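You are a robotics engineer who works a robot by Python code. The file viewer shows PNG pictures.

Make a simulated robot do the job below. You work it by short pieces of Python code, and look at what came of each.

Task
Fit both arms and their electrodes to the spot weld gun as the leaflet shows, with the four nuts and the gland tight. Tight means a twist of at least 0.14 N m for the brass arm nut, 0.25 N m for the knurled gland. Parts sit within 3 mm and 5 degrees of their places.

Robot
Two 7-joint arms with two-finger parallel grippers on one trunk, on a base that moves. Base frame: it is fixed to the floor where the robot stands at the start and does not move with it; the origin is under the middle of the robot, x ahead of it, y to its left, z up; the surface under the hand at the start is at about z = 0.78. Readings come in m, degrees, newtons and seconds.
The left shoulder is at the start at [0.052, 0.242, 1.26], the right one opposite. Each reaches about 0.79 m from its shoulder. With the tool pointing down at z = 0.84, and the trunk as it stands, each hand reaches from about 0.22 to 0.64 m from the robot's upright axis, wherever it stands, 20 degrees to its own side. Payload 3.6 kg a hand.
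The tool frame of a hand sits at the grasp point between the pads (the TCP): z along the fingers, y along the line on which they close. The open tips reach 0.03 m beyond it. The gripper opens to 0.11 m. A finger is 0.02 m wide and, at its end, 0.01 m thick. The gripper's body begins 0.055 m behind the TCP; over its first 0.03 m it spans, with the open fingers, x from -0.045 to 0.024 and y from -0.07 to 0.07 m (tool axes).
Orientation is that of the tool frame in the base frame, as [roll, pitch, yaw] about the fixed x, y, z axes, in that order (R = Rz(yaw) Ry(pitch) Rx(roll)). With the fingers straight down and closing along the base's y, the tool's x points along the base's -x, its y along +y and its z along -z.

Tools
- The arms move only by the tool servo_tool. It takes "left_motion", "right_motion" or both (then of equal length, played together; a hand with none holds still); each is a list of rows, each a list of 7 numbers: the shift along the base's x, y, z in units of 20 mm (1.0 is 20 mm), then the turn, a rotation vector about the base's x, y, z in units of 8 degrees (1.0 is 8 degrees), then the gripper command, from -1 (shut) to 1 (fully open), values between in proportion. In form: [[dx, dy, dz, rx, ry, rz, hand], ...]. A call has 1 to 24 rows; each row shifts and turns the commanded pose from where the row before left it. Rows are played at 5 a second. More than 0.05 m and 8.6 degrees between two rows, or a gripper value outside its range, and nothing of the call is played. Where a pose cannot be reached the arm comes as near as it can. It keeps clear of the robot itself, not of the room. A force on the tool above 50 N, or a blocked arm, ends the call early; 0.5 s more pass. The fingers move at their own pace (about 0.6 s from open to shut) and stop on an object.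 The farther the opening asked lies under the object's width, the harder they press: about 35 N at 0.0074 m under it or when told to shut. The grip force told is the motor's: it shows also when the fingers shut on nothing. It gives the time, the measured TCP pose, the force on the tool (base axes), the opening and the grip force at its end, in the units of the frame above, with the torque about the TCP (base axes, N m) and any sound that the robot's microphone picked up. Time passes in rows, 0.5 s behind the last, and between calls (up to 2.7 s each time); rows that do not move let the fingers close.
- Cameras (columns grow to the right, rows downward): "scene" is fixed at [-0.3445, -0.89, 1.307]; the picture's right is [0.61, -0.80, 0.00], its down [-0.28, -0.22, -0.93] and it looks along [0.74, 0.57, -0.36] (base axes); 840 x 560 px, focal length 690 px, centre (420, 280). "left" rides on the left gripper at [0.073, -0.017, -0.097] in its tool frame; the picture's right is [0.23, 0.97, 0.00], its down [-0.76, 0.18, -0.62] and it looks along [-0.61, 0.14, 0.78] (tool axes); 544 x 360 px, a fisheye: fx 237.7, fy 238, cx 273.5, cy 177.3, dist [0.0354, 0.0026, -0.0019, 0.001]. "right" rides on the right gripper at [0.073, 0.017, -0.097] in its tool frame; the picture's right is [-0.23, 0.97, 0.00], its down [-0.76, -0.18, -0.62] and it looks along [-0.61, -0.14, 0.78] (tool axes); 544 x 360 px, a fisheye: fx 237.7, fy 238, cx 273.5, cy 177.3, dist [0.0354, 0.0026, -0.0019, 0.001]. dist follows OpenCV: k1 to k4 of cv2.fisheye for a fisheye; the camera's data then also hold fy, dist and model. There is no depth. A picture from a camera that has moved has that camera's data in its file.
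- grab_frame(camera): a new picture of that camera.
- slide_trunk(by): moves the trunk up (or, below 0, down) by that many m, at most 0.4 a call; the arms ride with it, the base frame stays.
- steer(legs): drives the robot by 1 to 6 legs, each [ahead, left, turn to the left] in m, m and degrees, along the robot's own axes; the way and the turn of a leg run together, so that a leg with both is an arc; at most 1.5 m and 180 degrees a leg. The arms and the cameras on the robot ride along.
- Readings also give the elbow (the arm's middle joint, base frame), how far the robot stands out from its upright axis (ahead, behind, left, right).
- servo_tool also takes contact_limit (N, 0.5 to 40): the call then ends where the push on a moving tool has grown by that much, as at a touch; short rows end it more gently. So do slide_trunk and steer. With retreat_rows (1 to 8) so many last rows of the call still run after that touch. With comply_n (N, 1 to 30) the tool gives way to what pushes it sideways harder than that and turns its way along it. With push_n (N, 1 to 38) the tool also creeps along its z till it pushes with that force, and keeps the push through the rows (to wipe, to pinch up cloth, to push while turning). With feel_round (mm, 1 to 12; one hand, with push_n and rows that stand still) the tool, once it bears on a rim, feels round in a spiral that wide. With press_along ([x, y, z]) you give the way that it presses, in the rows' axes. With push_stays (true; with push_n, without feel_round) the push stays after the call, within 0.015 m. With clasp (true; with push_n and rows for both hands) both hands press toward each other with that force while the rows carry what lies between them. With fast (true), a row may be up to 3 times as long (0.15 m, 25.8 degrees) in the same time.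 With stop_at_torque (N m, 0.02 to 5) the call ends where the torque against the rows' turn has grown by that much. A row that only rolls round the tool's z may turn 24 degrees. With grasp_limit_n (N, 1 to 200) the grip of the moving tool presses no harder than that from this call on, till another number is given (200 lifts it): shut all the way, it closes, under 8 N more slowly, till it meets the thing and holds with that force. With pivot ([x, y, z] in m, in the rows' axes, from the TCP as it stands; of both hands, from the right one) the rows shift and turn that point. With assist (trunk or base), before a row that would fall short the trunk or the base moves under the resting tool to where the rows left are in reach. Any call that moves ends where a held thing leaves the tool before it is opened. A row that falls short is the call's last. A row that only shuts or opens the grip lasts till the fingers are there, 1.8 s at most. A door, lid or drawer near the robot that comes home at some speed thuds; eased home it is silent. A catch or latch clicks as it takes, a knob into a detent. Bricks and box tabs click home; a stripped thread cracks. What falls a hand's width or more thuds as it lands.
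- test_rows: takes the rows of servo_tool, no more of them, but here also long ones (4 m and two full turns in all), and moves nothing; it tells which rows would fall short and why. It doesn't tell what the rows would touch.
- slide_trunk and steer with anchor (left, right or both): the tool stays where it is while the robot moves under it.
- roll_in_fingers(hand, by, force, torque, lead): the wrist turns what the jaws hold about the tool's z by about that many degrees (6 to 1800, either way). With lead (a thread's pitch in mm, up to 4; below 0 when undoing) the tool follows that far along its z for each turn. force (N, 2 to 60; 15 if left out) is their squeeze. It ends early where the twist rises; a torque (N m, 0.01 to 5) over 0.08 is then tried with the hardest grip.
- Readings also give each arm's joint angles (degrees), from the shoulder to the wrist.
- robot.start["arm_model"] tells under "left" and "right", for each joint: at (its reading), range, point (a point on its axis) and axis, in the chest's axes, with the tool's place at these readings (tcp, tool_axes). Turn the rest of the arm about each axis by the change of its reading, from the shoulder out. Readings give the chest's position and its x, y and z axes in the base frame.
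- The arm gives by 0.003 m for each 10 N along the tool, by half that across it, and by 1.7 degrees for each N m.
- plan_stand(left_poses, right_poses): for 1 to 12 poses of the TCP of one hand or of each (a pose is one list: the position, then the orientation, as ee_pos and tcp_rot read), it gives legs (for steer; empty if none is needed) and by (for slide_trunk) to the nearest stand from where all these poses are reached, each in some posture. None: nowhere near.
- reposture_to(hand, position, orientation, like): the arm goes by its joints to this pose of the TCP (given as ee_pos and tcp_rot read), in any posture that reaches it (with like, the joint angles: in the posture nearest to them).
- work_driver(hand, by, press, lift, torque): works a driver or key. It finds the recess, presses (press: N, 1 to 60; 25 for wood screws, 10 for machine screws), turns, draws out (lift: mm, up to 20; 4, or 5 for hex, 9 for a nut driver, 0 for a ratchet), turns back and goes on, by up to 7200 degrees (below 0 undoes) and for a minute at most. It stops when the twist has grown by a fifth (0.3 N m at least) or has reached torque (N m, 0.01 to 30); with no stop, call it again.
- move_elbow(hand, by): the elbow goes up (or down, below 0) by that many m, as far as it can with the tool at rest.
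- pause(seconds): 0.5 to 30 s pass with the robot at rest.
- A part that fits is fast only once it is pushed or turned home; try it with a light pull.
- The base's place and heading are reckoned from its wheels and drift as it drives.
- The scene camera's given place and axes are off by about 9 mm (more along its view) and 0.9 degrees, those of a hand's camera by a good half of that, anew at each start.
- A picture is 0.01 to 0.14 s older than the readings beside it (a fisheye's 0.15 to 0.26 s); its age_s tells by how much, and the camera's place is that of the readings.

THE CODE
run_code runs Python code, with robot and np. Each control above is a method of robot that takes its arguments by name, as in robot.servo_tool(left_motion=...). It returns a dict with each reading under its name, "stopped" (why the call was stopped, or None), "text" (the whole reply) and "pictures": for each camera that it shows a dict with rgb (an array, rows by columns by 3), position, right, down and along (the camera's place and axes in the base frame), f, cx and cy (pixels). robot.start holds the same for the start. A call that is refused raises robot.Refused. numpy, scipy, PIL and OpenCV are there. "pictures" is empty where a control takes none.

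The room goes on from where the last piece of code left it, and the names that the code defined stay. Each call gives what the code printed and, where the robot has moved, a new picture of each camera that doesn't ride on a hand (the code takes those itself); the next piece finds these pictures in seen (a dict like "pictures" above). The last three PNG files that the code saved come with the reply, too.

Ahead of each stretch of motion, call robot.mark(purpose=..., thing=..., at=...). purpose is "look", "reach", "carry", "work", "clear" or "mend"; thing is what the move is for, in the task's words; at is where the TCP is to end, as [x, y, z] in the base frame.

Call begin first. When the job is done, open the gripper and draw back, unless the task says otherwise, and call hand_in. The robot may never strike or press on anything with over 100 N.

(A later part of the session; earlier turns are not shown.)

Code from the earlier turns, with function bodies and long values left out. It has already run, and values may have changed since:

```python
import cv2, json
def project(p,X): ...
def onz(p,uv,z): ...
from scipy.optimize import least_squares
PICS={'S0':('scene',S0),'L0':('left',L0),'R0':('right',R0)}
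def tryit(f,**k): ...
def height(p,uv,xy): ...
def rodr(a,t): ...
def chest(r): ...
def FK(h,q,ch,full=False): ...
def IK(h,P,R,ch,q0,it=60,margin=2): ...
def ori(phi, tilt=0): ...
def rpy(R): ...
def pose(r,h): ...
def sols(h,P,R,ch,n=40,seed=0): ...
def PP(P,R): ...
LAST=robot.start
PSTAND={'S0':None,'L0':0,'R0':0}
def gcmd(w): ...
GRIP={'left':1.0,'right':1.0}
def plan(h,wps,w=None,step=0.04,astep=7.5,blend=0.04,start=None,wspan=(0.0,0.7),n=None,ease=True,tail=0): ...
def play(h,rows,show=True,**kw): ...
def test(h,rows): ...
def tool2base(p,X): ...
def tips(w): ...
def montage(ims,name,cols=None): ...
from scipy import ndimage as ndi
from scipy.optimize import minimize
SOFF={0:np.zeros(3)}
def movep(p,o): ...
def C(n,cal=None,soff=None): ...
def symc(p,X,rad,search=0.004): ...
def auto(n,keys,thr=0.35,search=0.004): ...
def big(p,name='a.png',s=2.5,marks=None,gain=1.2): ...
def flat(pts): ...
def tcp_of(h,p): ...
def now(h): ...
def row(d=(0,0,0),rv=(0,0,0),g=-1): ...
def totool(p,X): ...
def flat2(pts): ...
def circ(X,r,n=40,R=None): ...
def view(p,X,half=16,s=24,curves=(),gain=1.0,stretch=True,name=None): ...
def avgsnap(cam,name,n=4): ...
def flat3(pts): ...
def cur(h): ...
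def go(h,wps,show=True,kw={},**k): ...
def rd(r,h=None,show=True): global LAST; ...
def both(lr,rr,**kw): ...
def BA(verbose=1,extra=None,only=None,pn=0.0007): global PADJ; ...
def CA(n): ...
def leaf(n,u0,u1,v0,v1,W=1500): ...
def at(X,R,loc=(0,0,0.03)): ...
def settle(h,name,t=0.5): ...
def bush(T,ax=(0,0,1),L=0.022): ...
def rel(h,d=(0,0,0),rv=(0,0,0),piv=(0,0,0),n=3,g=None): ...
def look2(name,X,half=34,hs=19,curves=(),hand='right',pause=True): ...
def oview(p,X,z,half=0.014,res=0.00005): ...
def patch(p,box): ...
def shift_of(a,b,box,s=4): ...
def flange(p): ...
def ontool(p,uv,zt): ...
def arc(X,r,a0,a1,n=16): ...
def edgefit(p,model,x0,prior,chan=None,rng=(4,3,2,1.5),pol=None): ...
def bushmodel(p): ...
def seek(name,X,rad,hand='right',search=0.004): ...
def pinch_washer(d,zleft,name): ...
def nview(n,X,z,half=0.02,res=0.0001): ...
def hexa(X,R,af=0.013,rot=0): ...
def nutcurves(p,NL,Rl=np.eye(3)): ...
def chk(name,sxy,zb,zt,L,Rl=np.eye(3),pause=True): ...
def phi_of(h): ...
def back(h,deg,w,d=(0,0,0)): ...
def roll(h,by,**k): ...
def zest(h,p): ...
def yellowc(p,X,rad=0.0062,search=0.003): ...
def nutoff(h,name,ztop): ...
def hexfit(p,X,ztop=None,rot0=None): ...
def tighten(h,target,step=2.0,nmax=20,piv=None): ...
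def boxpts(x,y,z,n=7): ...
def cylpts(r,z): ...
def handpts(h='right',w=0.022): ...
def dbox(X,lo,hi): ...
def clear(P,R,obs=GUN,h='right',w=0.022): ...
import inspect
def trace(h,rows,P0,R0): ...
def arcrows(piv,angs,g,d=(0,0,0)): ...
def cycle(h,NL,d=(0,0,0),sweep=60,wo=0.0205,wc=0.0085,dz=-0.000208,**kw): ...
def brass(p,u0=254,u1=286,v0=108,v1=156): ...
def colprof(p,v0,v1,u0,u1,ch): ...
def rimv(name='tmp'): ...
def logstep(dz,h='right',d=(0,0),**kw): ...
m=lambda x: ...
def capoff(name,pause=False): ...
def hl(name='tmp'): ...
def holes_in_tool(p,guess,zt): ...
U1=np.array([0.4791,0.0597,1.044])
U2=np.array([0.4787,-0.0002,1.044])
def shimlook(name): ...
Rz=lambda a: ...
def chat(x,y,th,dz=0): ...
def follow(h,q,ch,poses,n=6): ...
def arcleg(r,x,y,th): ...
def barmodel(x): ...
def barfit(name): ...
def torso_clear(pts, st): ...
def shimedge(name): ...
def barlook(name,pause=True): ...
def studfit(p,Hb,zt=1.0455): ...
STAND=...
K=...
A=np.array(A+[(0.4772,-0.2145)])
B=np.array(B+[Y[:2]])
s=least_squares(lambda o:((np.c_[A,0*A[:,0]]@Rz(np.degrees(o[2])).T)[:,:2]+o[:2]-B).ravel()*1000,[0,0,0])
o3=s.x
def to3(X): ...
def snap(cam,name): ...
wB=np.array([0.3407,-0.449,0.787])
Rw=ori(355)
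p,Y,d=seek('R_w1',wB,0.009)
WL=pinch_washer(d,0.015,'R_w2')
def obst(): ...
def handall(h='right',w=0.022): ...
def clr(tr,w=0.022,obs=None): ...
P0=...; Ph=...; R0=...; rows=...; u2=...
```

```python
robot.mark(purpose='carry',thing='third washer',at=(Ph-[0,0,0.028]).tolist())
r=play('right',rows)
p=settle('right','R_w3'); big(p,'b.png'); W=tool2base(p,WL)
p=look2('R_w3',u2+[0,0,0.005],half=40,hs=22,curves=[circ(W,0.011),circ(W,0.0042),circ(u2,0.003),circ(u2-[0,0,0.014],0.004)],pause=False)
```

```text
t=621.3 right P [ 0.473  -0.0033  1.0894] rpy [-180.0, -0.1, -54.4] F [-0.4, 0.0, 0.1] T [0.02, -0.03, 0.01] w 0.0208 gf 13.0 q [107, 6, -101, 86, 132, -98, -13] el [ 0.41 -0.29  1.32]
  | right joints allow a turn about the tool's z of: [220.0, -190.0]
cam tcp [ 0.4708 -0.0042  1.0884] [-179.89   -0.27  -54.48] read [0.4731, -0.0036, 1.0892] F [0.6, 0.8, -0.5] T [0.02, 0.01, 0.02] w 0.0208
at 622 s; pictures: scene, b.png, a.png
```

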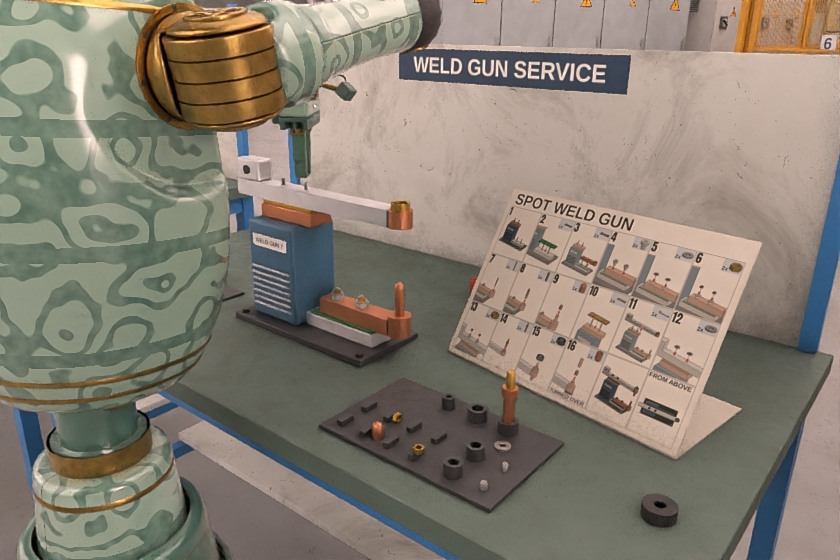

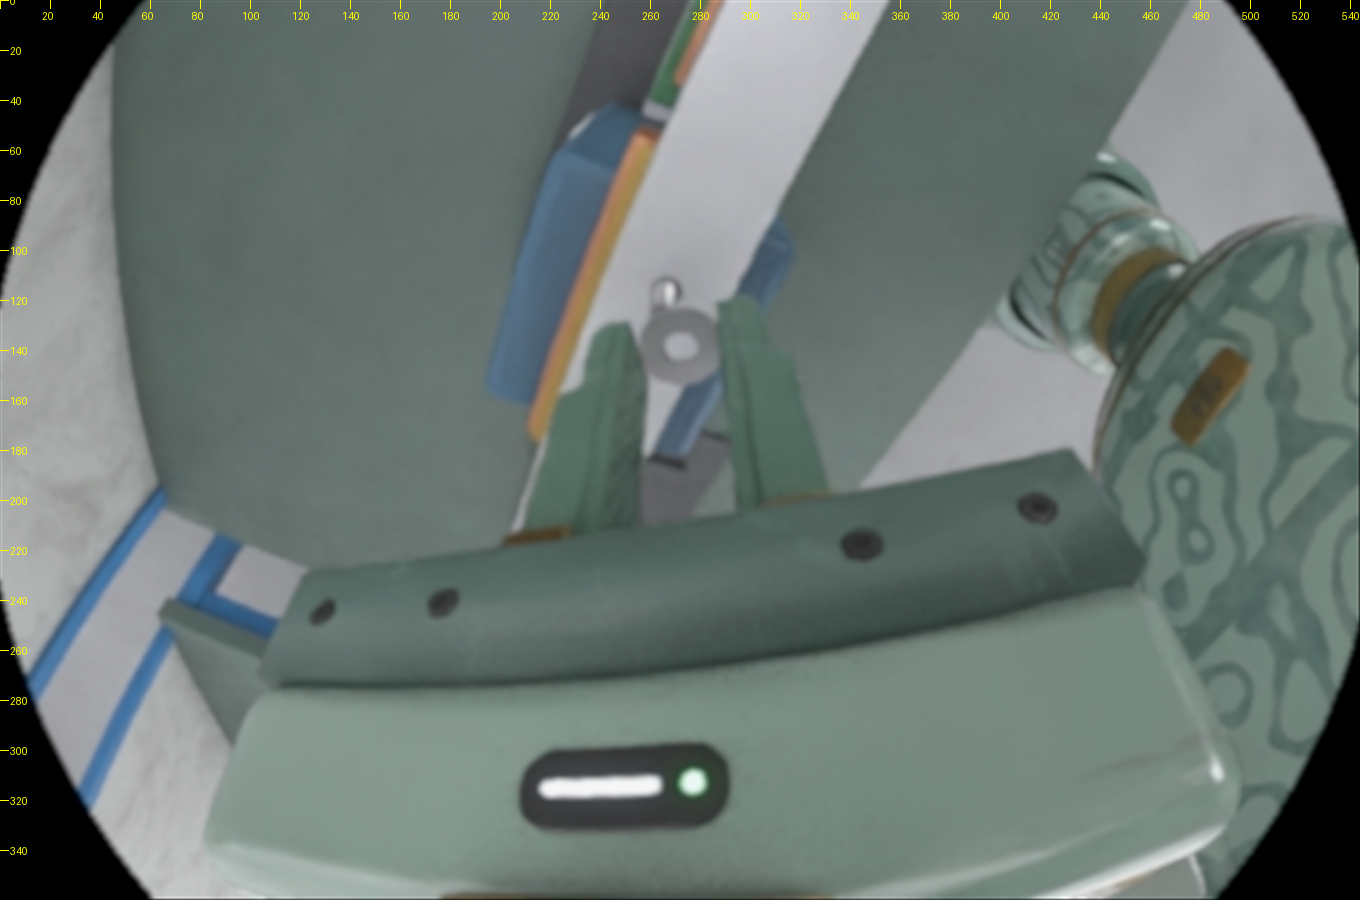

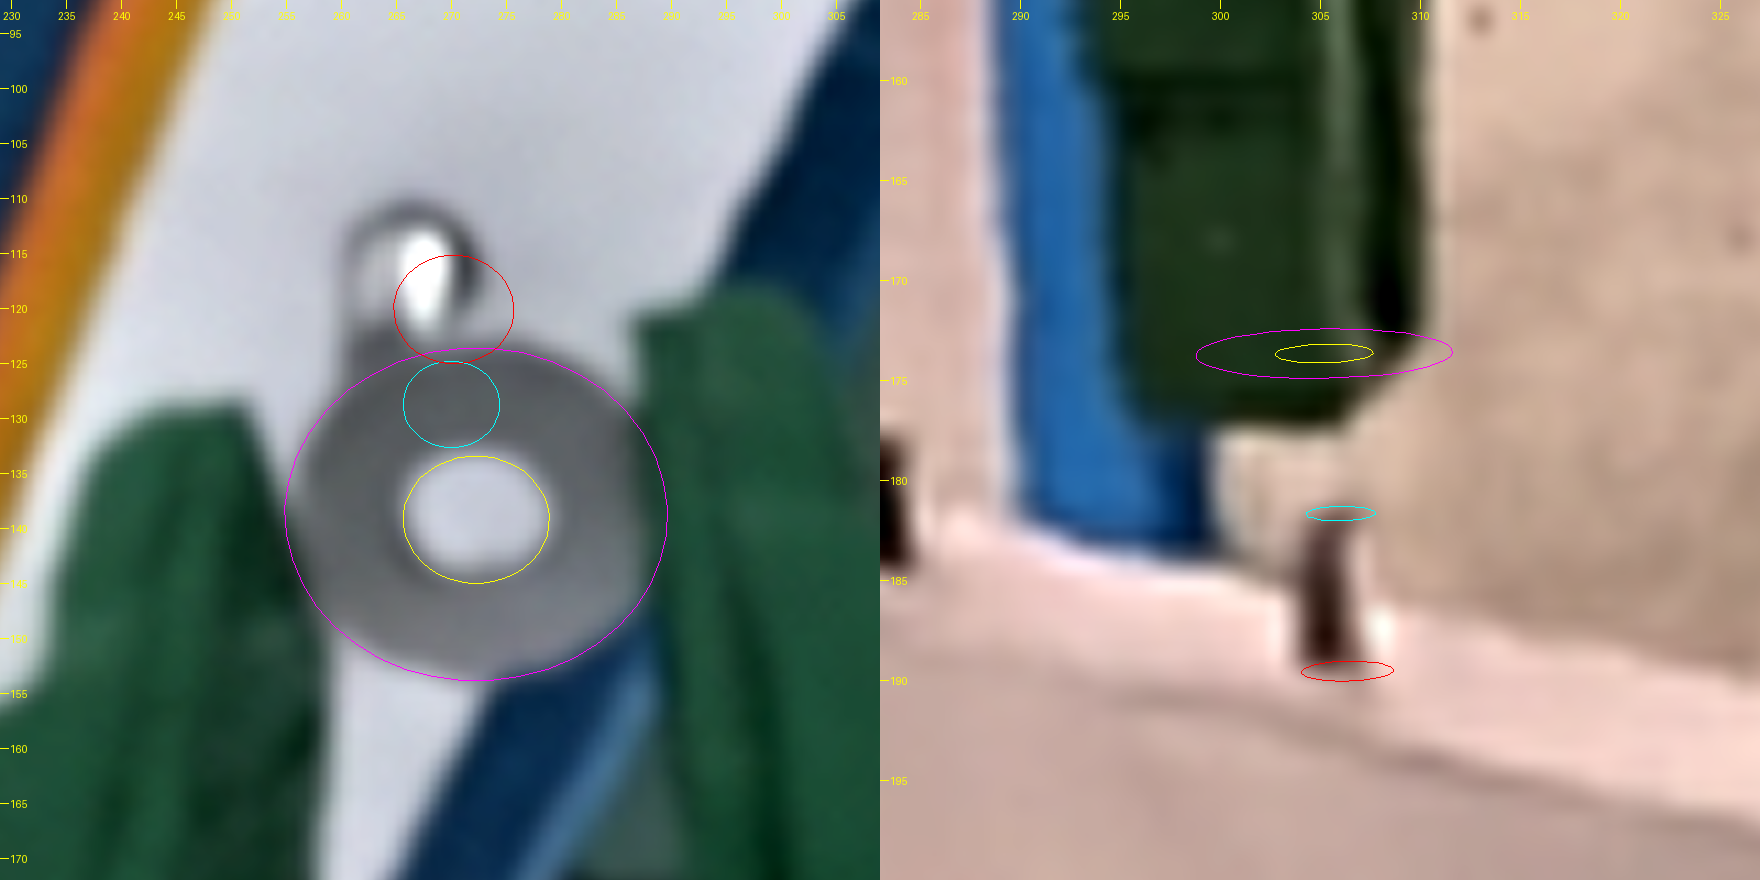

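```python
def studfoot(p,s,zb=1.032,r0=0.0044):
    dz=(p['tcp'][0][2]-LAST['right_ee_pos'][2]+0.0013)/2
    az=np.degrees(np.arctan2(*(p['position'][:2]-s[:2])[::-1]))
    m=lambda x:[arc(np.r_[s[:2]+x[:2],zb+dz],r0,az-95,az+95)]
    # dark ring: darkest line near the predicted arc
    g=cv2.GaussianBlur(p['rgb'].astype(np.float32).mean(2),(0,0),0.5)
    def f(x):
        o=0
        for k,w in((0.0003,-1),(0.0016,1)):
            q=project(p,arc(np.r_[s[:2]+x[:2]/1000,zb+dz],r0+k-0.0006,az-95,az+95)); o+=w*ndi.map_coordinates(g,q.T[::-1],order=1).mean()
        return -o
    gr=np.arange(-2,2.01,0.25); b=min((f(np.array([a,c])),a,c) for a in gr for c in gr)
    x=minimize(f,b[1:],method='Nelder-Mead').x/1000
    return np.r_[s[:2]+x,zb+dz],m(x)
s0=onz(p,np.array([266.4,115.9]),1.032); s,cv_=studfoot(p,s0); d=s-W; print(s0.round(4),s.round(4),d.round(4))
u2=np.r_[s[:2]+(np.array(LAST['right_ee_pos'][:2])-p['tcp'][0][:2])/2,1.046]; print('u2',u2)
g=GRIP['right']
r=play('right',[row((d[0]*0.7,d[1]*0.7,-0.003)),row((d[0]*0.3,d[1]*0.3,-0.004)),row((0,0,-0.002)),row()])
p=settle('right','R_w4'); W=tool2base(p,WL); s,cv_=studfoot(p,u2); print((s-W).round(4))
p=look2('R_w4',u2,half=30,hs=18,curves=[circ(W,0.011),circ(W,0.0042),circ(s+[0,0,0.014],0.003)]+cv_,pause=False)
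```

```text
[ 0.4762 -0.0053  1.032 ] [ 0.4762 -0.0053  1.0322] [ 0.0054 -0.0016 -0.0281]
u2 [ 0.47730176 -0.00499776  1.046     ]
t=622.6 right P [ 0.4769 -0.0063  1.0818] rpy [-180.0, -0.1, -54.4] F [0.5, 0.4, -1.1] T [0.04, 0.01, 0.0] w 0.0208 gf 13.0 q [106, 6, -101, 85, 131, -97, -14] el [ 0.41 -0.29  1.31]
  | right joints allow a turn about the tool's z of: [220.0, -190.0]
[-0.0006  0.0013 -0.0208]
cam tcp [ 0.4759 -0.0068  1.0809] [-179.91   -0.28  -54.59] read [0.4769, -0.0064, 1.082] F [-0.1, -0.7, -1.5] T [-0.02, -0.01, 0.01] w 0.0208
at 623 s; pictures: scene, a.png
```

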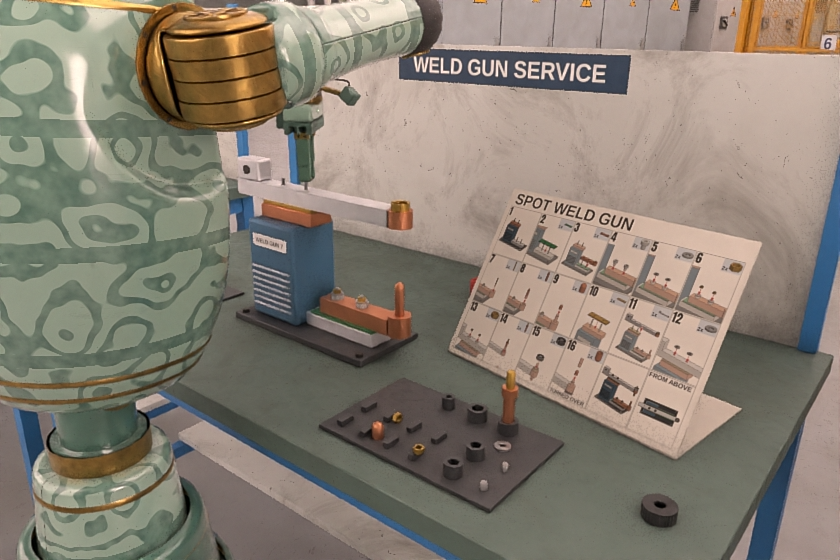

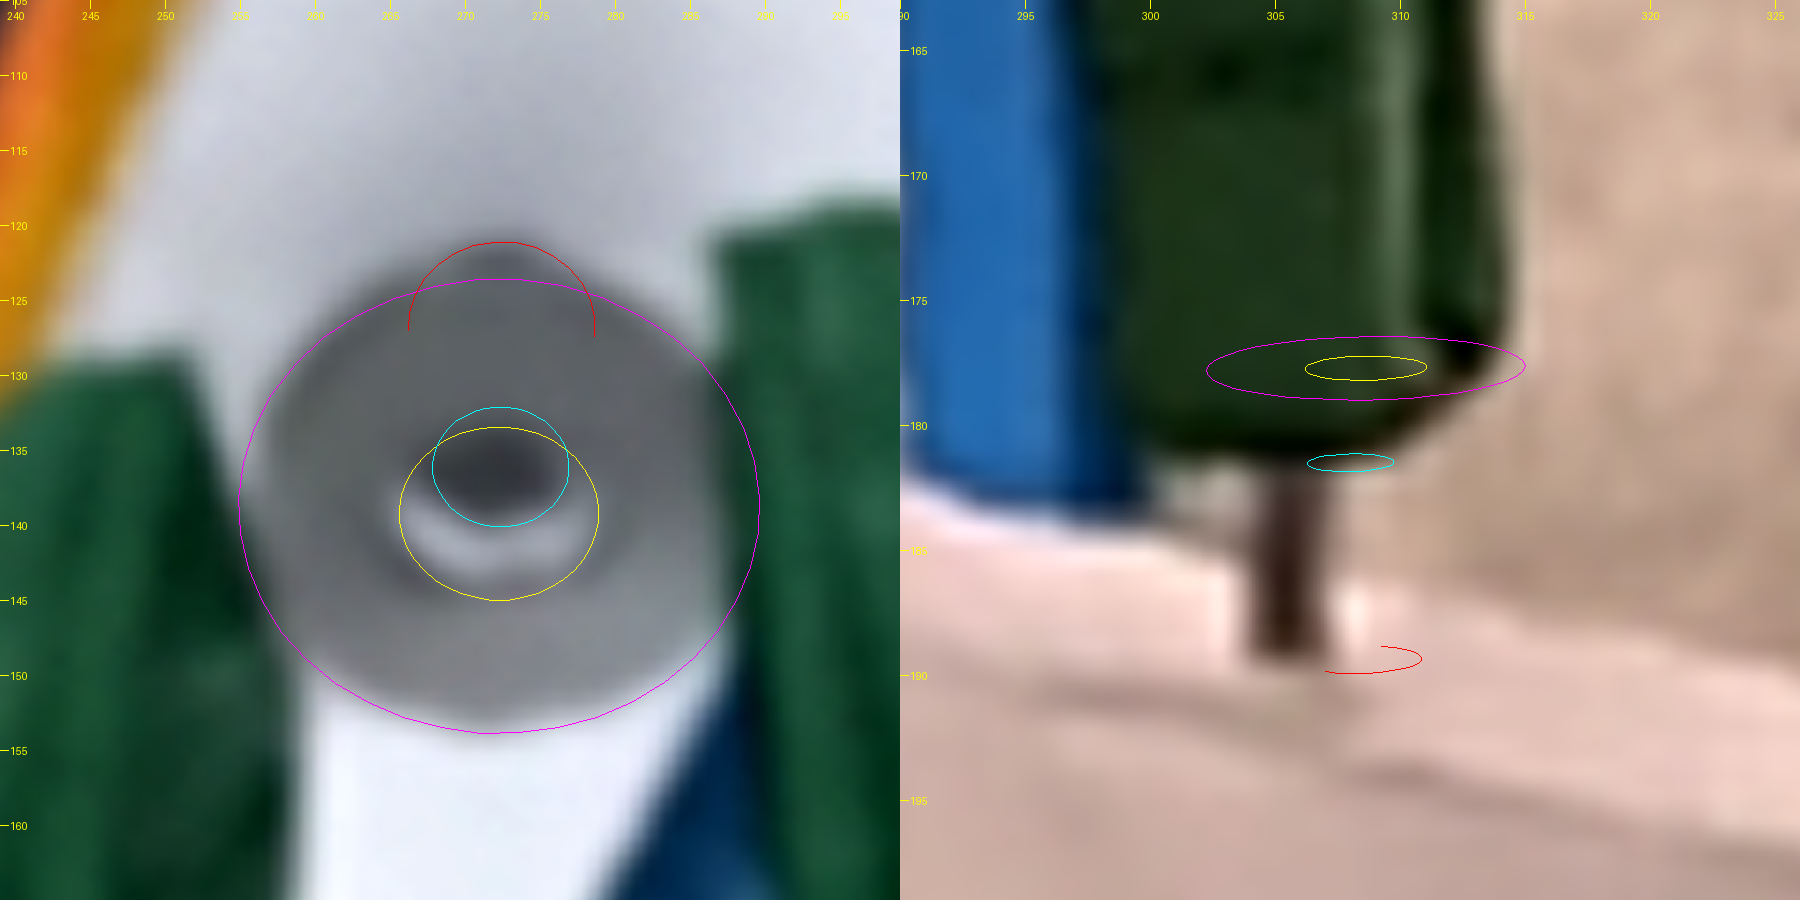

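```python
A=np.array([(0.3468,-0.4464),(0.350,-0.4996),(0.3872,-0.3842),(0.3858,-0.435),(0.4787,-0.0002),(0.4787,-0.0002)]);B=np.array([(0.3409,-0.4495),(0.3434,-0.5018),(0.3804,-0.3873),(0.3798,-0.4375),(0.4764,-0.0052),(0.4764,-0.0052)])
s_=least_squares(lambda o:((np.c_[A,0*A[:,0]]@Rz(np.degrees(o[2])).T)[:,:2]+o[:2]-B).ravel()*1000,[0,0,0]); o3=s_.x; SOFF[1]=o3; print(o3,s_.fun.round(1),to3(U1),to3([0.4772,-0.2145,0.852]))
r=play('right',[row((-0.0006,0.0012,-0.001))]+[row((0,0,-0.002))]*12,contact_limit=4)
p=look2('R_w5',u2-[0,0,0.008],half=30,hs=18,pause=False)
```

```text
[-0.00216262  0.00035579 -0.00952337] [-0.5  0.2 -0.3 -0.8  1.  -0.2 -0.3 -0.8  0.1  0.8  0.1  0.8] [0.47748419 0.0554905  1.044     ] [ 0.47297301 -0.21867897  0.852     ]
t=625.9 right P [ 0.4773 -0.0047  1.0643] rpy [-179.9, -0.1, -54.4] F [0.7, 1.3, 0.8] T [0.01, -0.02, -0.03] w 0.0208 gf 13.2 q [104, 6, -103, 85, 128, -95, -14] el [ 0.41 -0.28  1.3 ]
  | right joints allow a turn about the tool's z of: [220.0, -190.0]
  | stopped in row 11 (right hand): the force on the tool changed by as much as was asked; the commanded pose now lies on the row's line, as far along as the tool got
cam tcp [ 0.4761 -0.0035  1.0634] [-179.86   -0.17  -54.56] read [0.4773, -0.0047, 1.0643] F [0.7, 1.3, 0.8] T [0.01, -0.02, -0.03] w 0.0208
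at 626 s; pictures: scene, a.png
```

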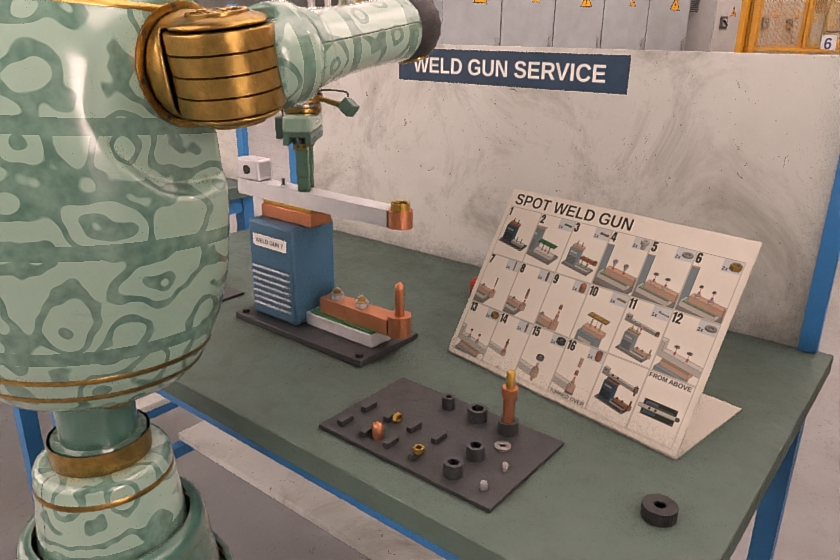

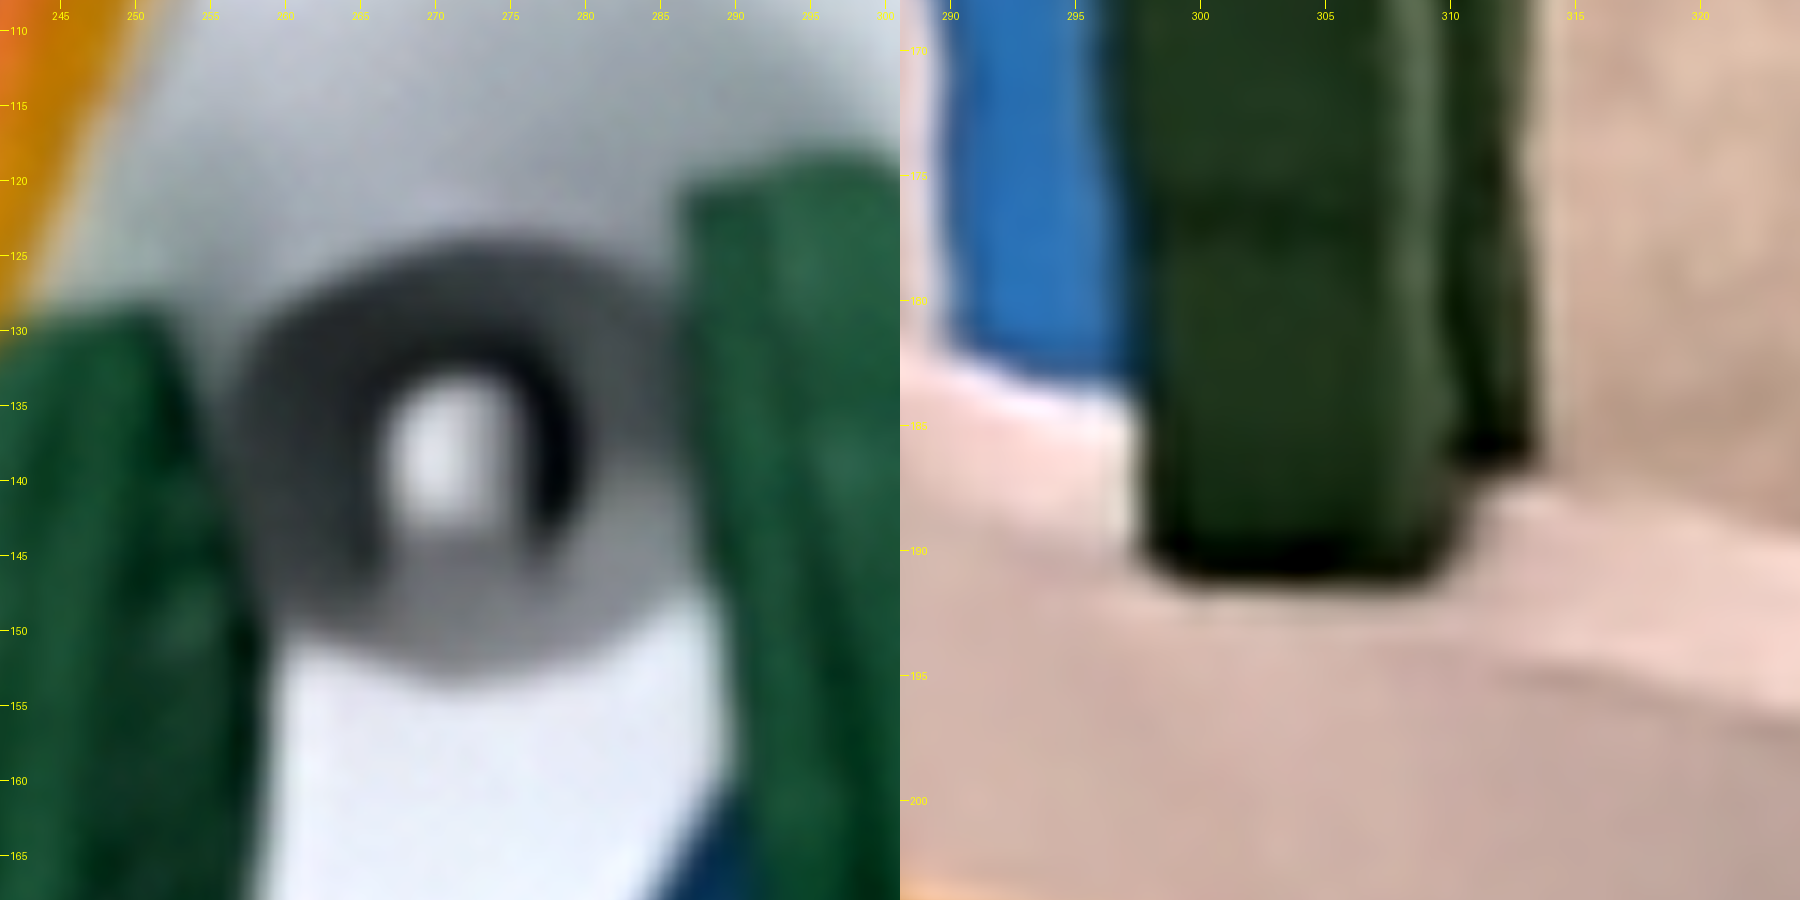

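```python
wC=np.array([0.3434,-0.5018,0.787]); Rw=ori(372)
P0,R0=cur('right')
robot.mark(purpose='clear',thing='third washer',at=(P0+[0,0,0.04]).tolist())
GRIP['right']=gcmd(0.032)
Ph=np.r_[wC[:2],0.832]
r=play('right',[row((0,0,0.0005),g=gcmd(0.03)),row(g=gcmd(0.032))],show=False)
avgsnap('right','R_w6'); view(C('R_w6'),u2-[0,0,0.008],half=30,s=14,name='b.png')
rows=plan('right',[(P0+[0,0,0.055],R0),(np.array([0.38,-0.22,1.11]),ori(330)),(Ph+[-0.006,0.01,0.11],Rw),(Ph,Rw)],start=(P0,R0),blend=0.05,step=0.04)
print(len(rows),clr(trace('right',rows,P0,R0),0.032)); test('right',rows)
robot.mark(purpose='reach',thing='fourth washer',at=[wC[0],wC[1],0.816])
r=play('right',rows)
p,Y,d=seek('R_w7',wC,0.009)
big(p,'a.png')
print('holder in tool',totool(p,to3([0.3858,-0.4846,0.875])))
```

```text
20 [0.001, 0.014, 0.041, 0.054, 0.053, 0.052, 0.053, 0.053, 0.053, 0.06, 0.071, 0.077, 0.09, 0.115, 0.141, 0.172, 0.201, 0.217, 0.223, 0.225, 0.224]
TEST 20 every row is in reach
t=631.6 right P [ 0.3449 -0.5013  0.8355] rpy [179.9, 0.0, 12.2] F [0.2, 0.3, -1.0] T [-0.03, -0.03, 0.02] w 0.0321 gf 0.0 q [70, 85, -113, 111, 81, -55, -137] el [ 0.17 -0.61  1.23]
  | right joints allow a turn about the tool's z of: [300.0, -30.0]
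cam tcp [ 0.3429 -0.5021  0.8341] [179.8  -0.1  12. ] read [0.345, -0.5014, 0.8356] part [ 0.3426 -0.5032  0.787 ] q 0.02 d [-0.0003 -0.0012 -0.0471]
holder in tool [ 0.03836564 -0.006234   -0.04085885]
at 632 s; pictures: scene, b.png, a.png
```

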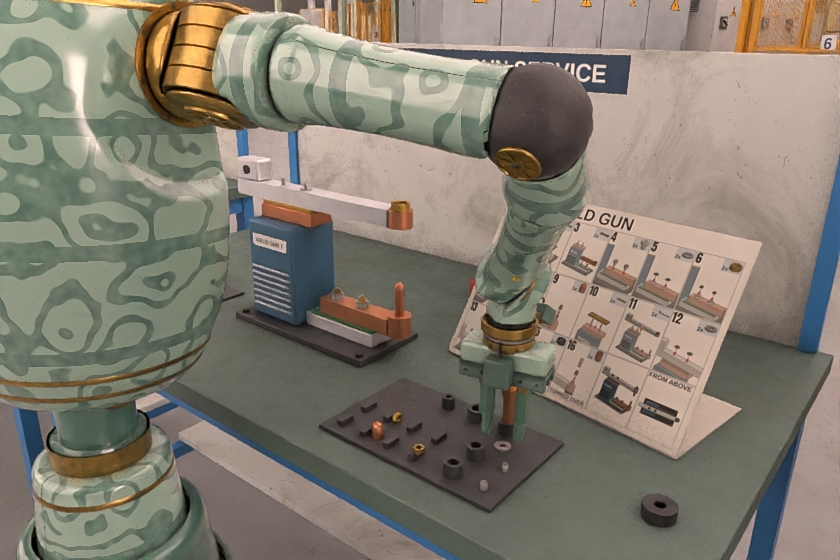

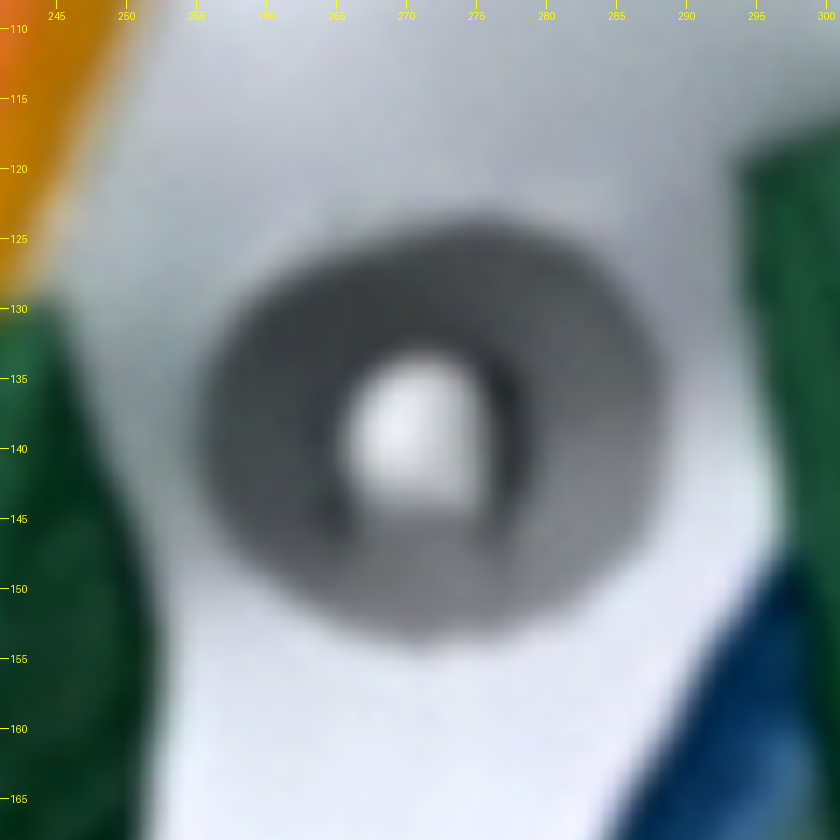

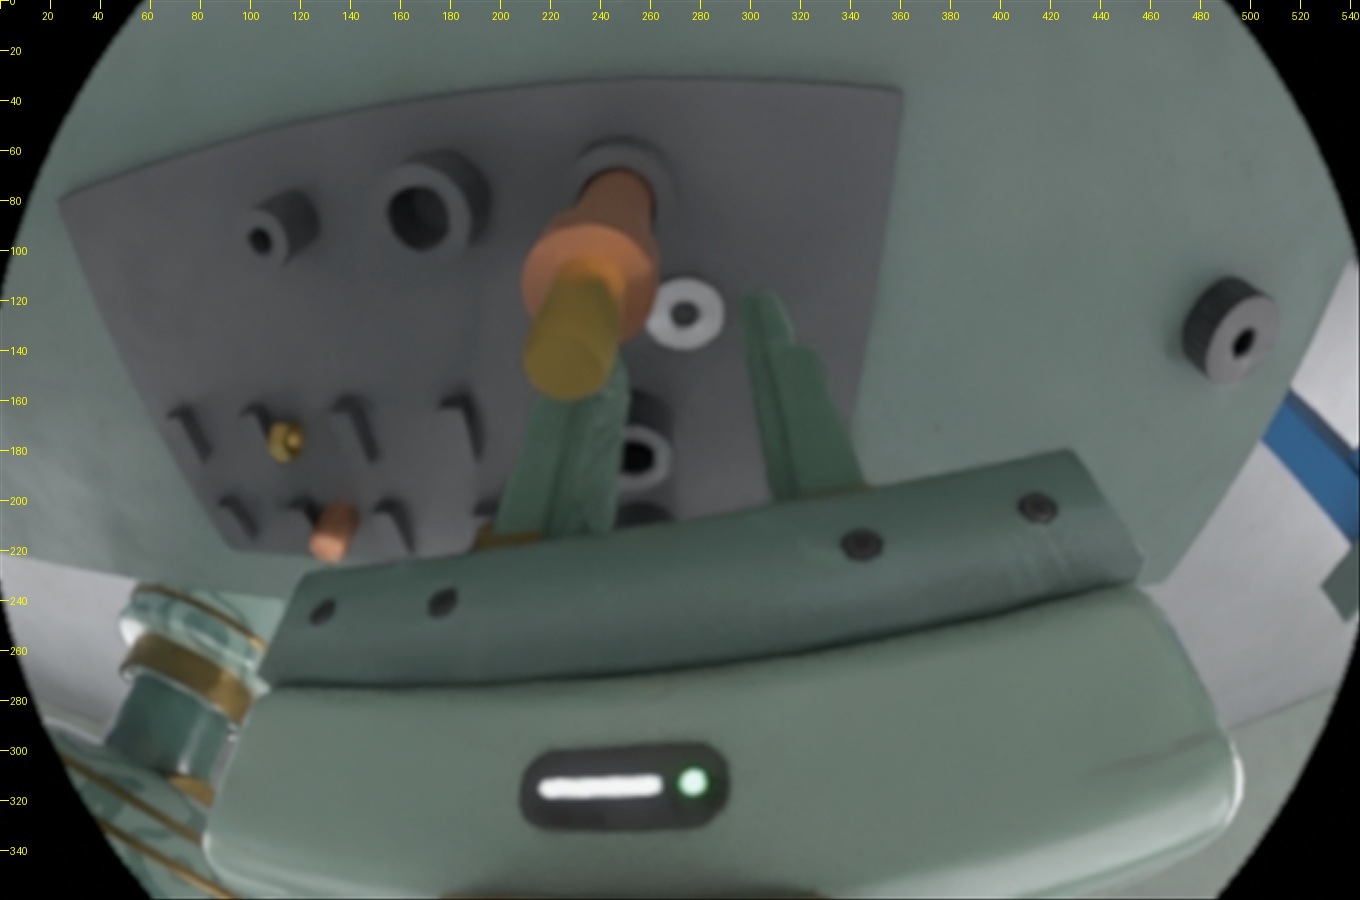

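```python
WL=pinch_washer(d,0.019,'R_w8')
if LAST['right_grip_width']>0.019:
    u1=to3(U1)+[0,0,0.002]; Rs=ori(305)
    P0,R0=cur('right'); Ph=at(u1+[0,0,0.012],Rs,WL)
    rows=plan('right',[(P0+[-0.004,0,0.12],R0),(np.array([0.36,-0.30,1.07]),ori(335)),(Ph+[-0.02,-0.05,0.035],Rs),(Ph,Rs)],start=(P0,R0),blend=0.05,step=0.04)
    print(len(rows),clr(trace('right',rows,P0,R0))); t_=test('right',rows+[row((0,0,-0.024))])
```

```text
t=634.1 right P [ 0.3417 -0.503   0.8157] rpy [179.9, 0.0, 12.2] F [0.2, -0.6, 2.2] T [0.03, 0.03, 0.03] w 0.0321 gf 0.1 q [68, 83, -114, 108, 79, -51, -137] el [ 0.18 -0.61  1.22]
  | right joints allow a turn about the tool's z of: [310.0, -30.0]
  | stopped in row 7 (right hand): the force on the tool changed by as much as was asked; the commanded pose now lies on the row's line, as far along as the tool got
t=635.8 right P [ 0.3436 -0.5034  0.8169] rpy [-180.0, 0.1, 12.2] F [-0.1, 0.3, 1.1] T [-0.01, -0.02, 0.01] w 0.02 gf 13.5 q [68, 83, -114, 108, 79, -51, -137] el [ 0.18 -0.61  1.22]
  | right joints allow a turn about the tool's z of: [310.0, -30.0]
in hand [271.9 136.9] [ 0.0012 -0.      0.028 ] 0.11
21 [0.225, 0.226, 0.23, 0.226, 0.215, 0.189, 0.159, 0.131, 0.107, 0.09, 0.082, 0.068, 0.054, 0.044, 0.041, 0.04, 0.043, 0.049, 0.053, 0.045, 0.03, 0.023]
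TEST 22 every row is in reach
at 636 s; pictures: scene
```

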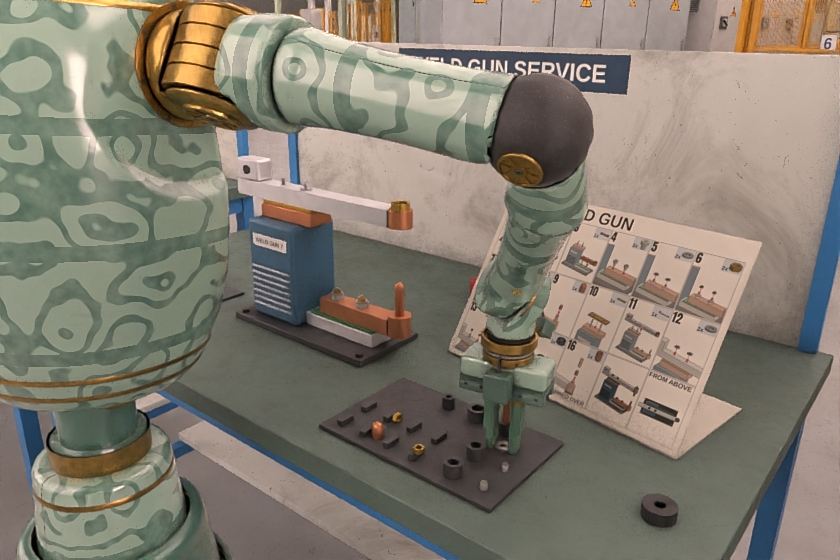

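```python
robot.mark(purpose='carry',thing='fourth washer',at=(Ph-[0,0,0.024]).tolist())
r=play('right',rows)
p=settle('right','R_w9'); uv,f,Y=symc(p,tool2base(p,[0.0005,0,0.028]),0.009,0.003); print(uv,f,totool(p,Y).round(4)); WL=totool(p,Y); W=Y
s,cv_=studfoot(p,u1); print((s-W).round(4))
p=look2('R_w9',u1,half=30,hs=18,curves=[circ(W,0.011),circ(W,0.0042),circ(s+[0,0,0.014],0.003)]+cv_,pause=False)
```

```text
t=640.6 right P [0.4782 0.0558 1.0878] rpy [180.0, 0.1, -55.0] F [-0.5, -0.5, 0.1] T [0.04, 0.0, -0.05] w 0.02 gf 13.6 q [102, -5, -96, 70, 131, -104, -12] el [ 0.4  -0.22  1.29]
  | right joints allow a turn about the tool's z of: [210.0, -190.0]
[270.63203886 137.03858478] 0.10540420562028885 [ 0.0013 -0.0008  0.028 ]
[-0.0019  0.0005 -0.0264]
cam tcp [0.4781 0.0555 1.0866] [179.94  -0.09 -55.06] read [0.4784, 0.0557, 1.0876] F [-0.6, -0.1, 0.6] T [-0.02, 0.02, 0.01] w 0.02
at 641 s; pictures: scene, a.png
```

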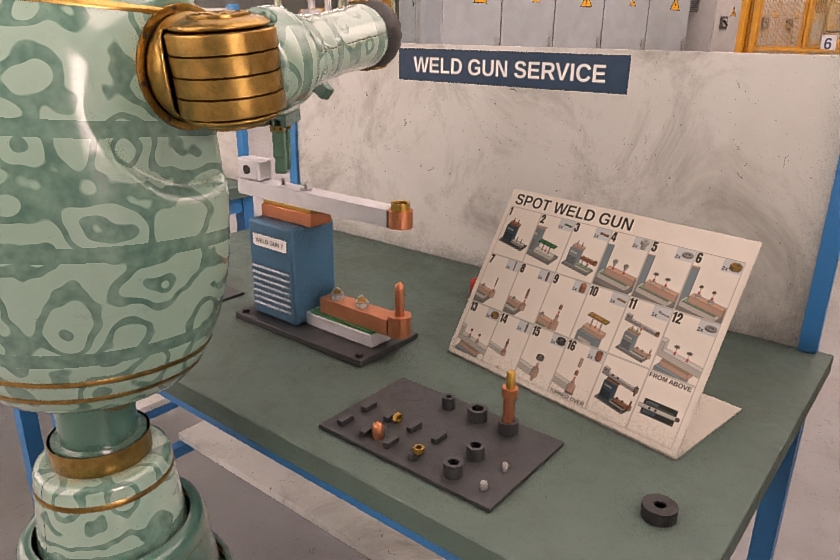

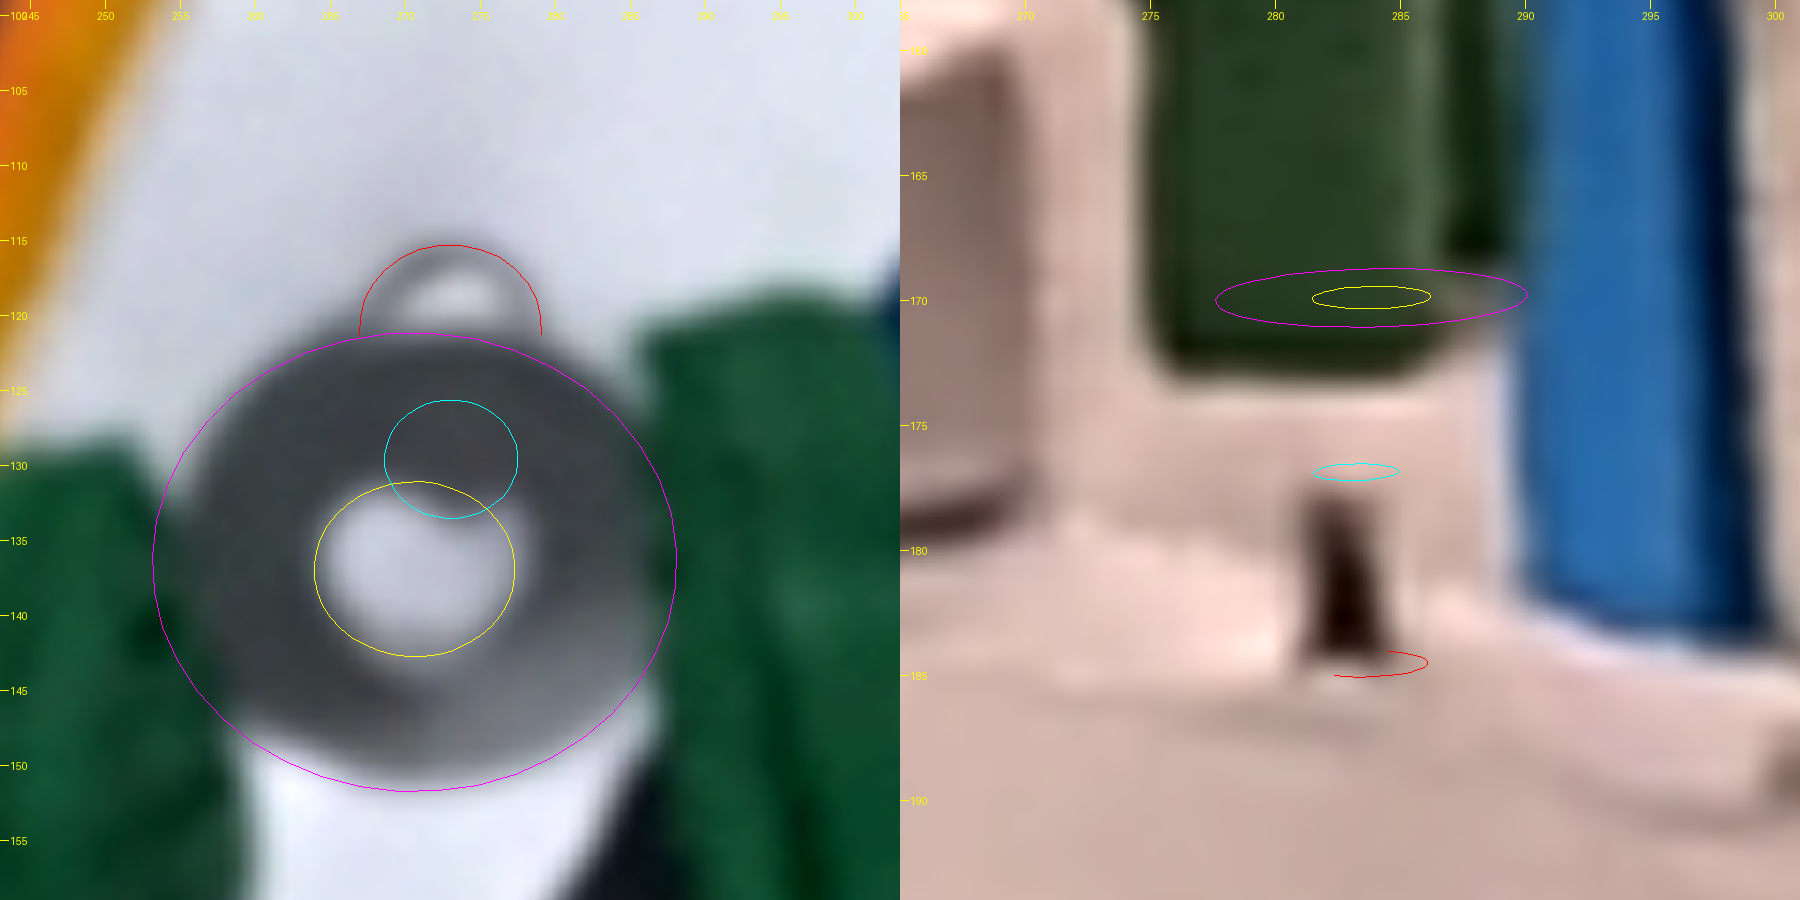

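```python
r=play('right',[row((-0.0012,0.0004,-0.003)),row((0,0,-0.003))]+[row((0,0,-0.002))]*12,contact_limit=4)
p=look2('R_w10',u1-[0,0,0.008],half=30,hs=18,pause=False)
```

```text
t=644.0 right P [0.4767 0.0576 1.0644] rpy [180.0, 0.0, -55.0] F [0.2, 1.4, 1.5] T [0.02, -0.01, -0.02] w 0.02 gf 13.5 q [99, -6, -97, 70, 128, -102, -12] el [ 0.4  -0.22  1.28]
  | right joints allow a turn about the tool's z of: [210.0, -190.0]
  | stopped in row 12 (right hand): the force on the tool changed by as much as was asked; the commanded pose now lies on the row's line, as far along as the tool got
cam tcp [0.4759 0.0569 1.0621] [-179.97   -0.16  -55.04] read [0.4767, 0.0576, 1.0644] F [0.2, 1.4, 1.5] T [0.02, -0.01, -0.02] w 0.02
at 644 s; pictures: scene, a.png
```

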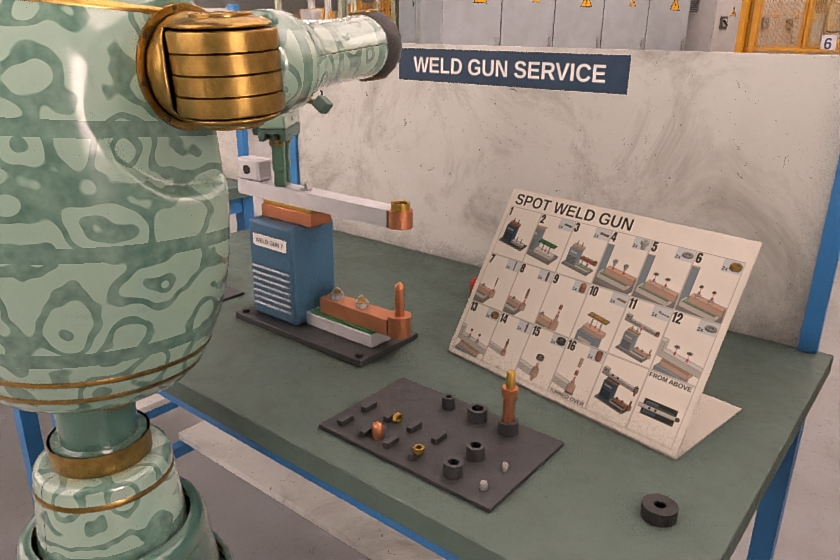

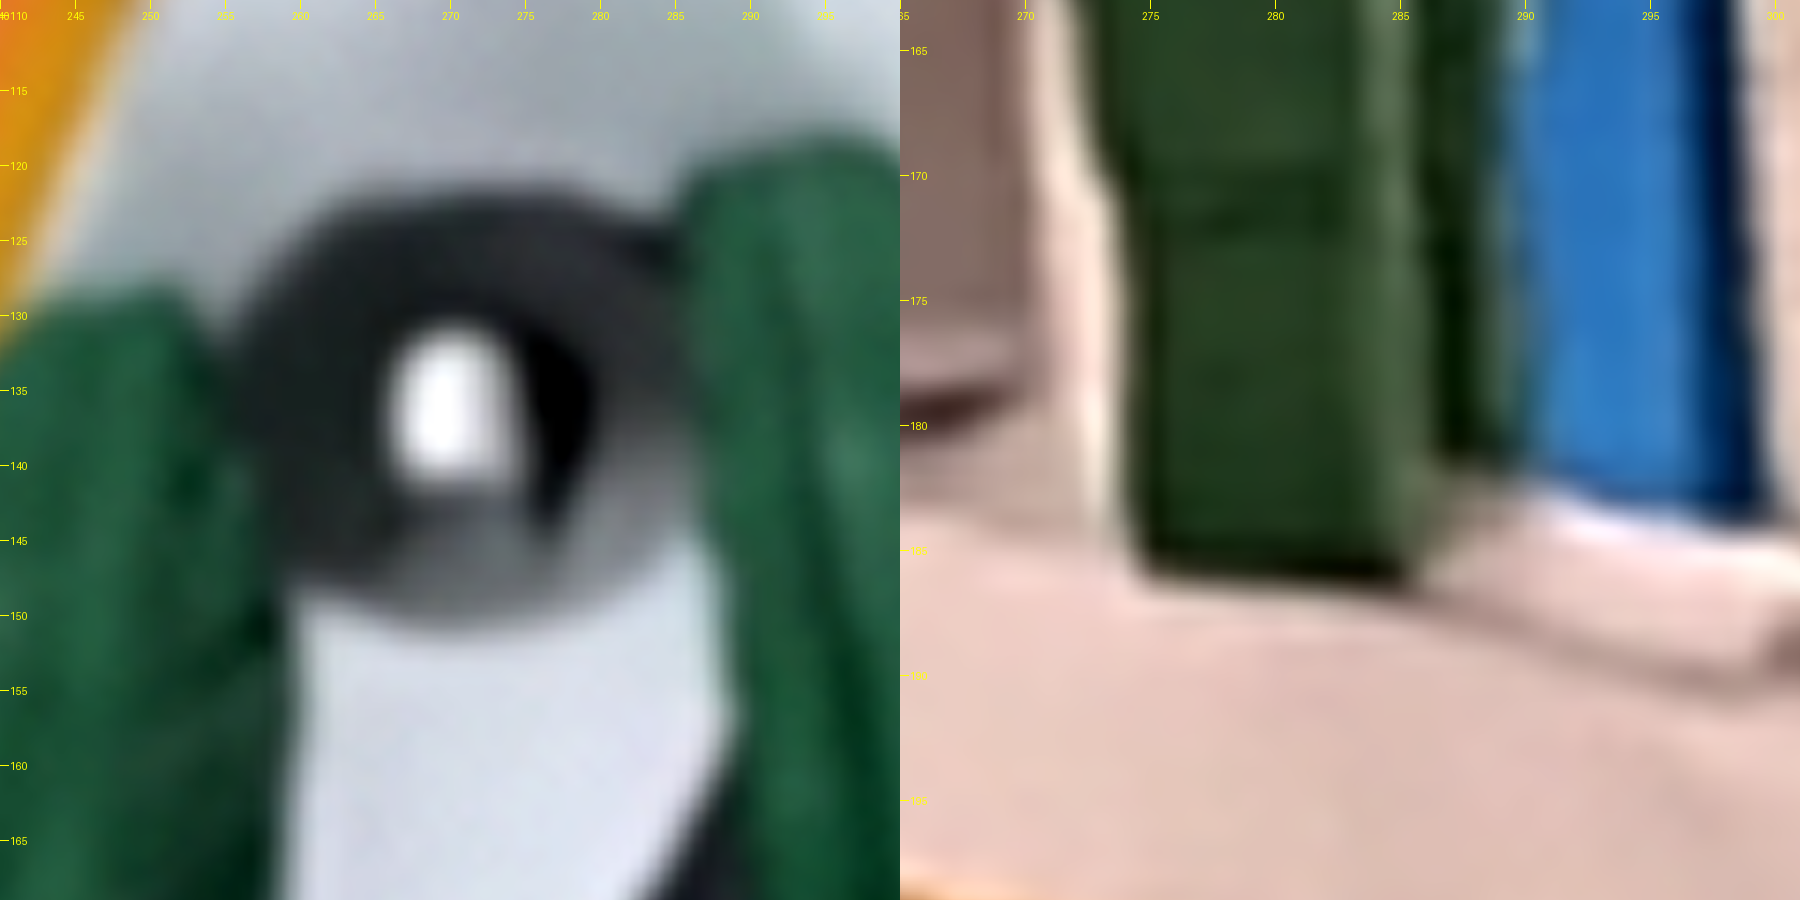

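```python
avgsnap('scene','S8',n=10); S=C('S8')
def redge(S,v0,v1,u0,u1,sign,ch=(1,-0.5,-0.5)):
    a=S['rgb'][v0:v1,u0:u1].astype(float).mean(0)@np.array(ch); g=np.gradient(ndi.gaussian_filter1d(a,0.6))*sign; k=np.argmax(g[1:-1])+1
    return u0+k+0.5*(g[k-1]-g[k+1])/(g[k-1]-2*g[k]+g[k+1])
def sockcheck(S):
    sk=to3([0.4772,-0.2145,0])[:2]
    a=redge(S,204,209,386,396,1,(0.5,0.5,-1));b=redge(S,204,209,404,414,-1,(0.5,0.5,-1)); c=redge(S,215,226,407,417,-1); 
    lo=redge(S,321,331,406,416,-1); l1=redge(S,296,308,390,398,1); l2=redge(S,296,308,400,408,-1)
    dirv=np.r_[sk-S['position'][:2],0]; dirv/=np.linalg.norm(dirv); rt=np.array([dirv[1],-dirv[0],0])
    def off(u,z,r): q=project(S,np.r_[sk,z]+r*rt); q2=project(S,np.r_[sk,z]+(r+0.001)*rt); return (u-q[0])/(q2[0]-q[0])
    print('brass centre %.2f mm, upper right edge %.2f, lower right edge %.2f, shank centre %.2f'%(off((a+b)/2,1.045,0),off(c,1.018,0.02),off(lo,0.835,0.02),off((l1+l2)/2,0.875,0)),rt.round(2),a,b)
sockcheck(S)
montage([view(S,to3([0.4772,-0.2145,1.025]),half=22,s=16,curves=[circ(to3([0.4772,-0.2145,z]),r_) for z,r_ in((1.006,0.02),(1.037,0.02),(1.053,0.015))]),view(S,to3([0.4772,-0.2145,0.845]),half=22,s=16,curves=[circ(to3([0.4772,-0.2145,z]),0.02) for z in(0.852,0.817)])],'a.png')
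avgsnap('left','L_x'); big(C('L_x'),'b.png')
```

```text
brass centre 1.01 mm, upper right edge 0.15, lower right edge -0.29, shank centre 0.14 [ 0.63 -0.77  0.  ] 390.88254086988417 409.00051974780655
at 644 s; pictures: a.png, b.png
```

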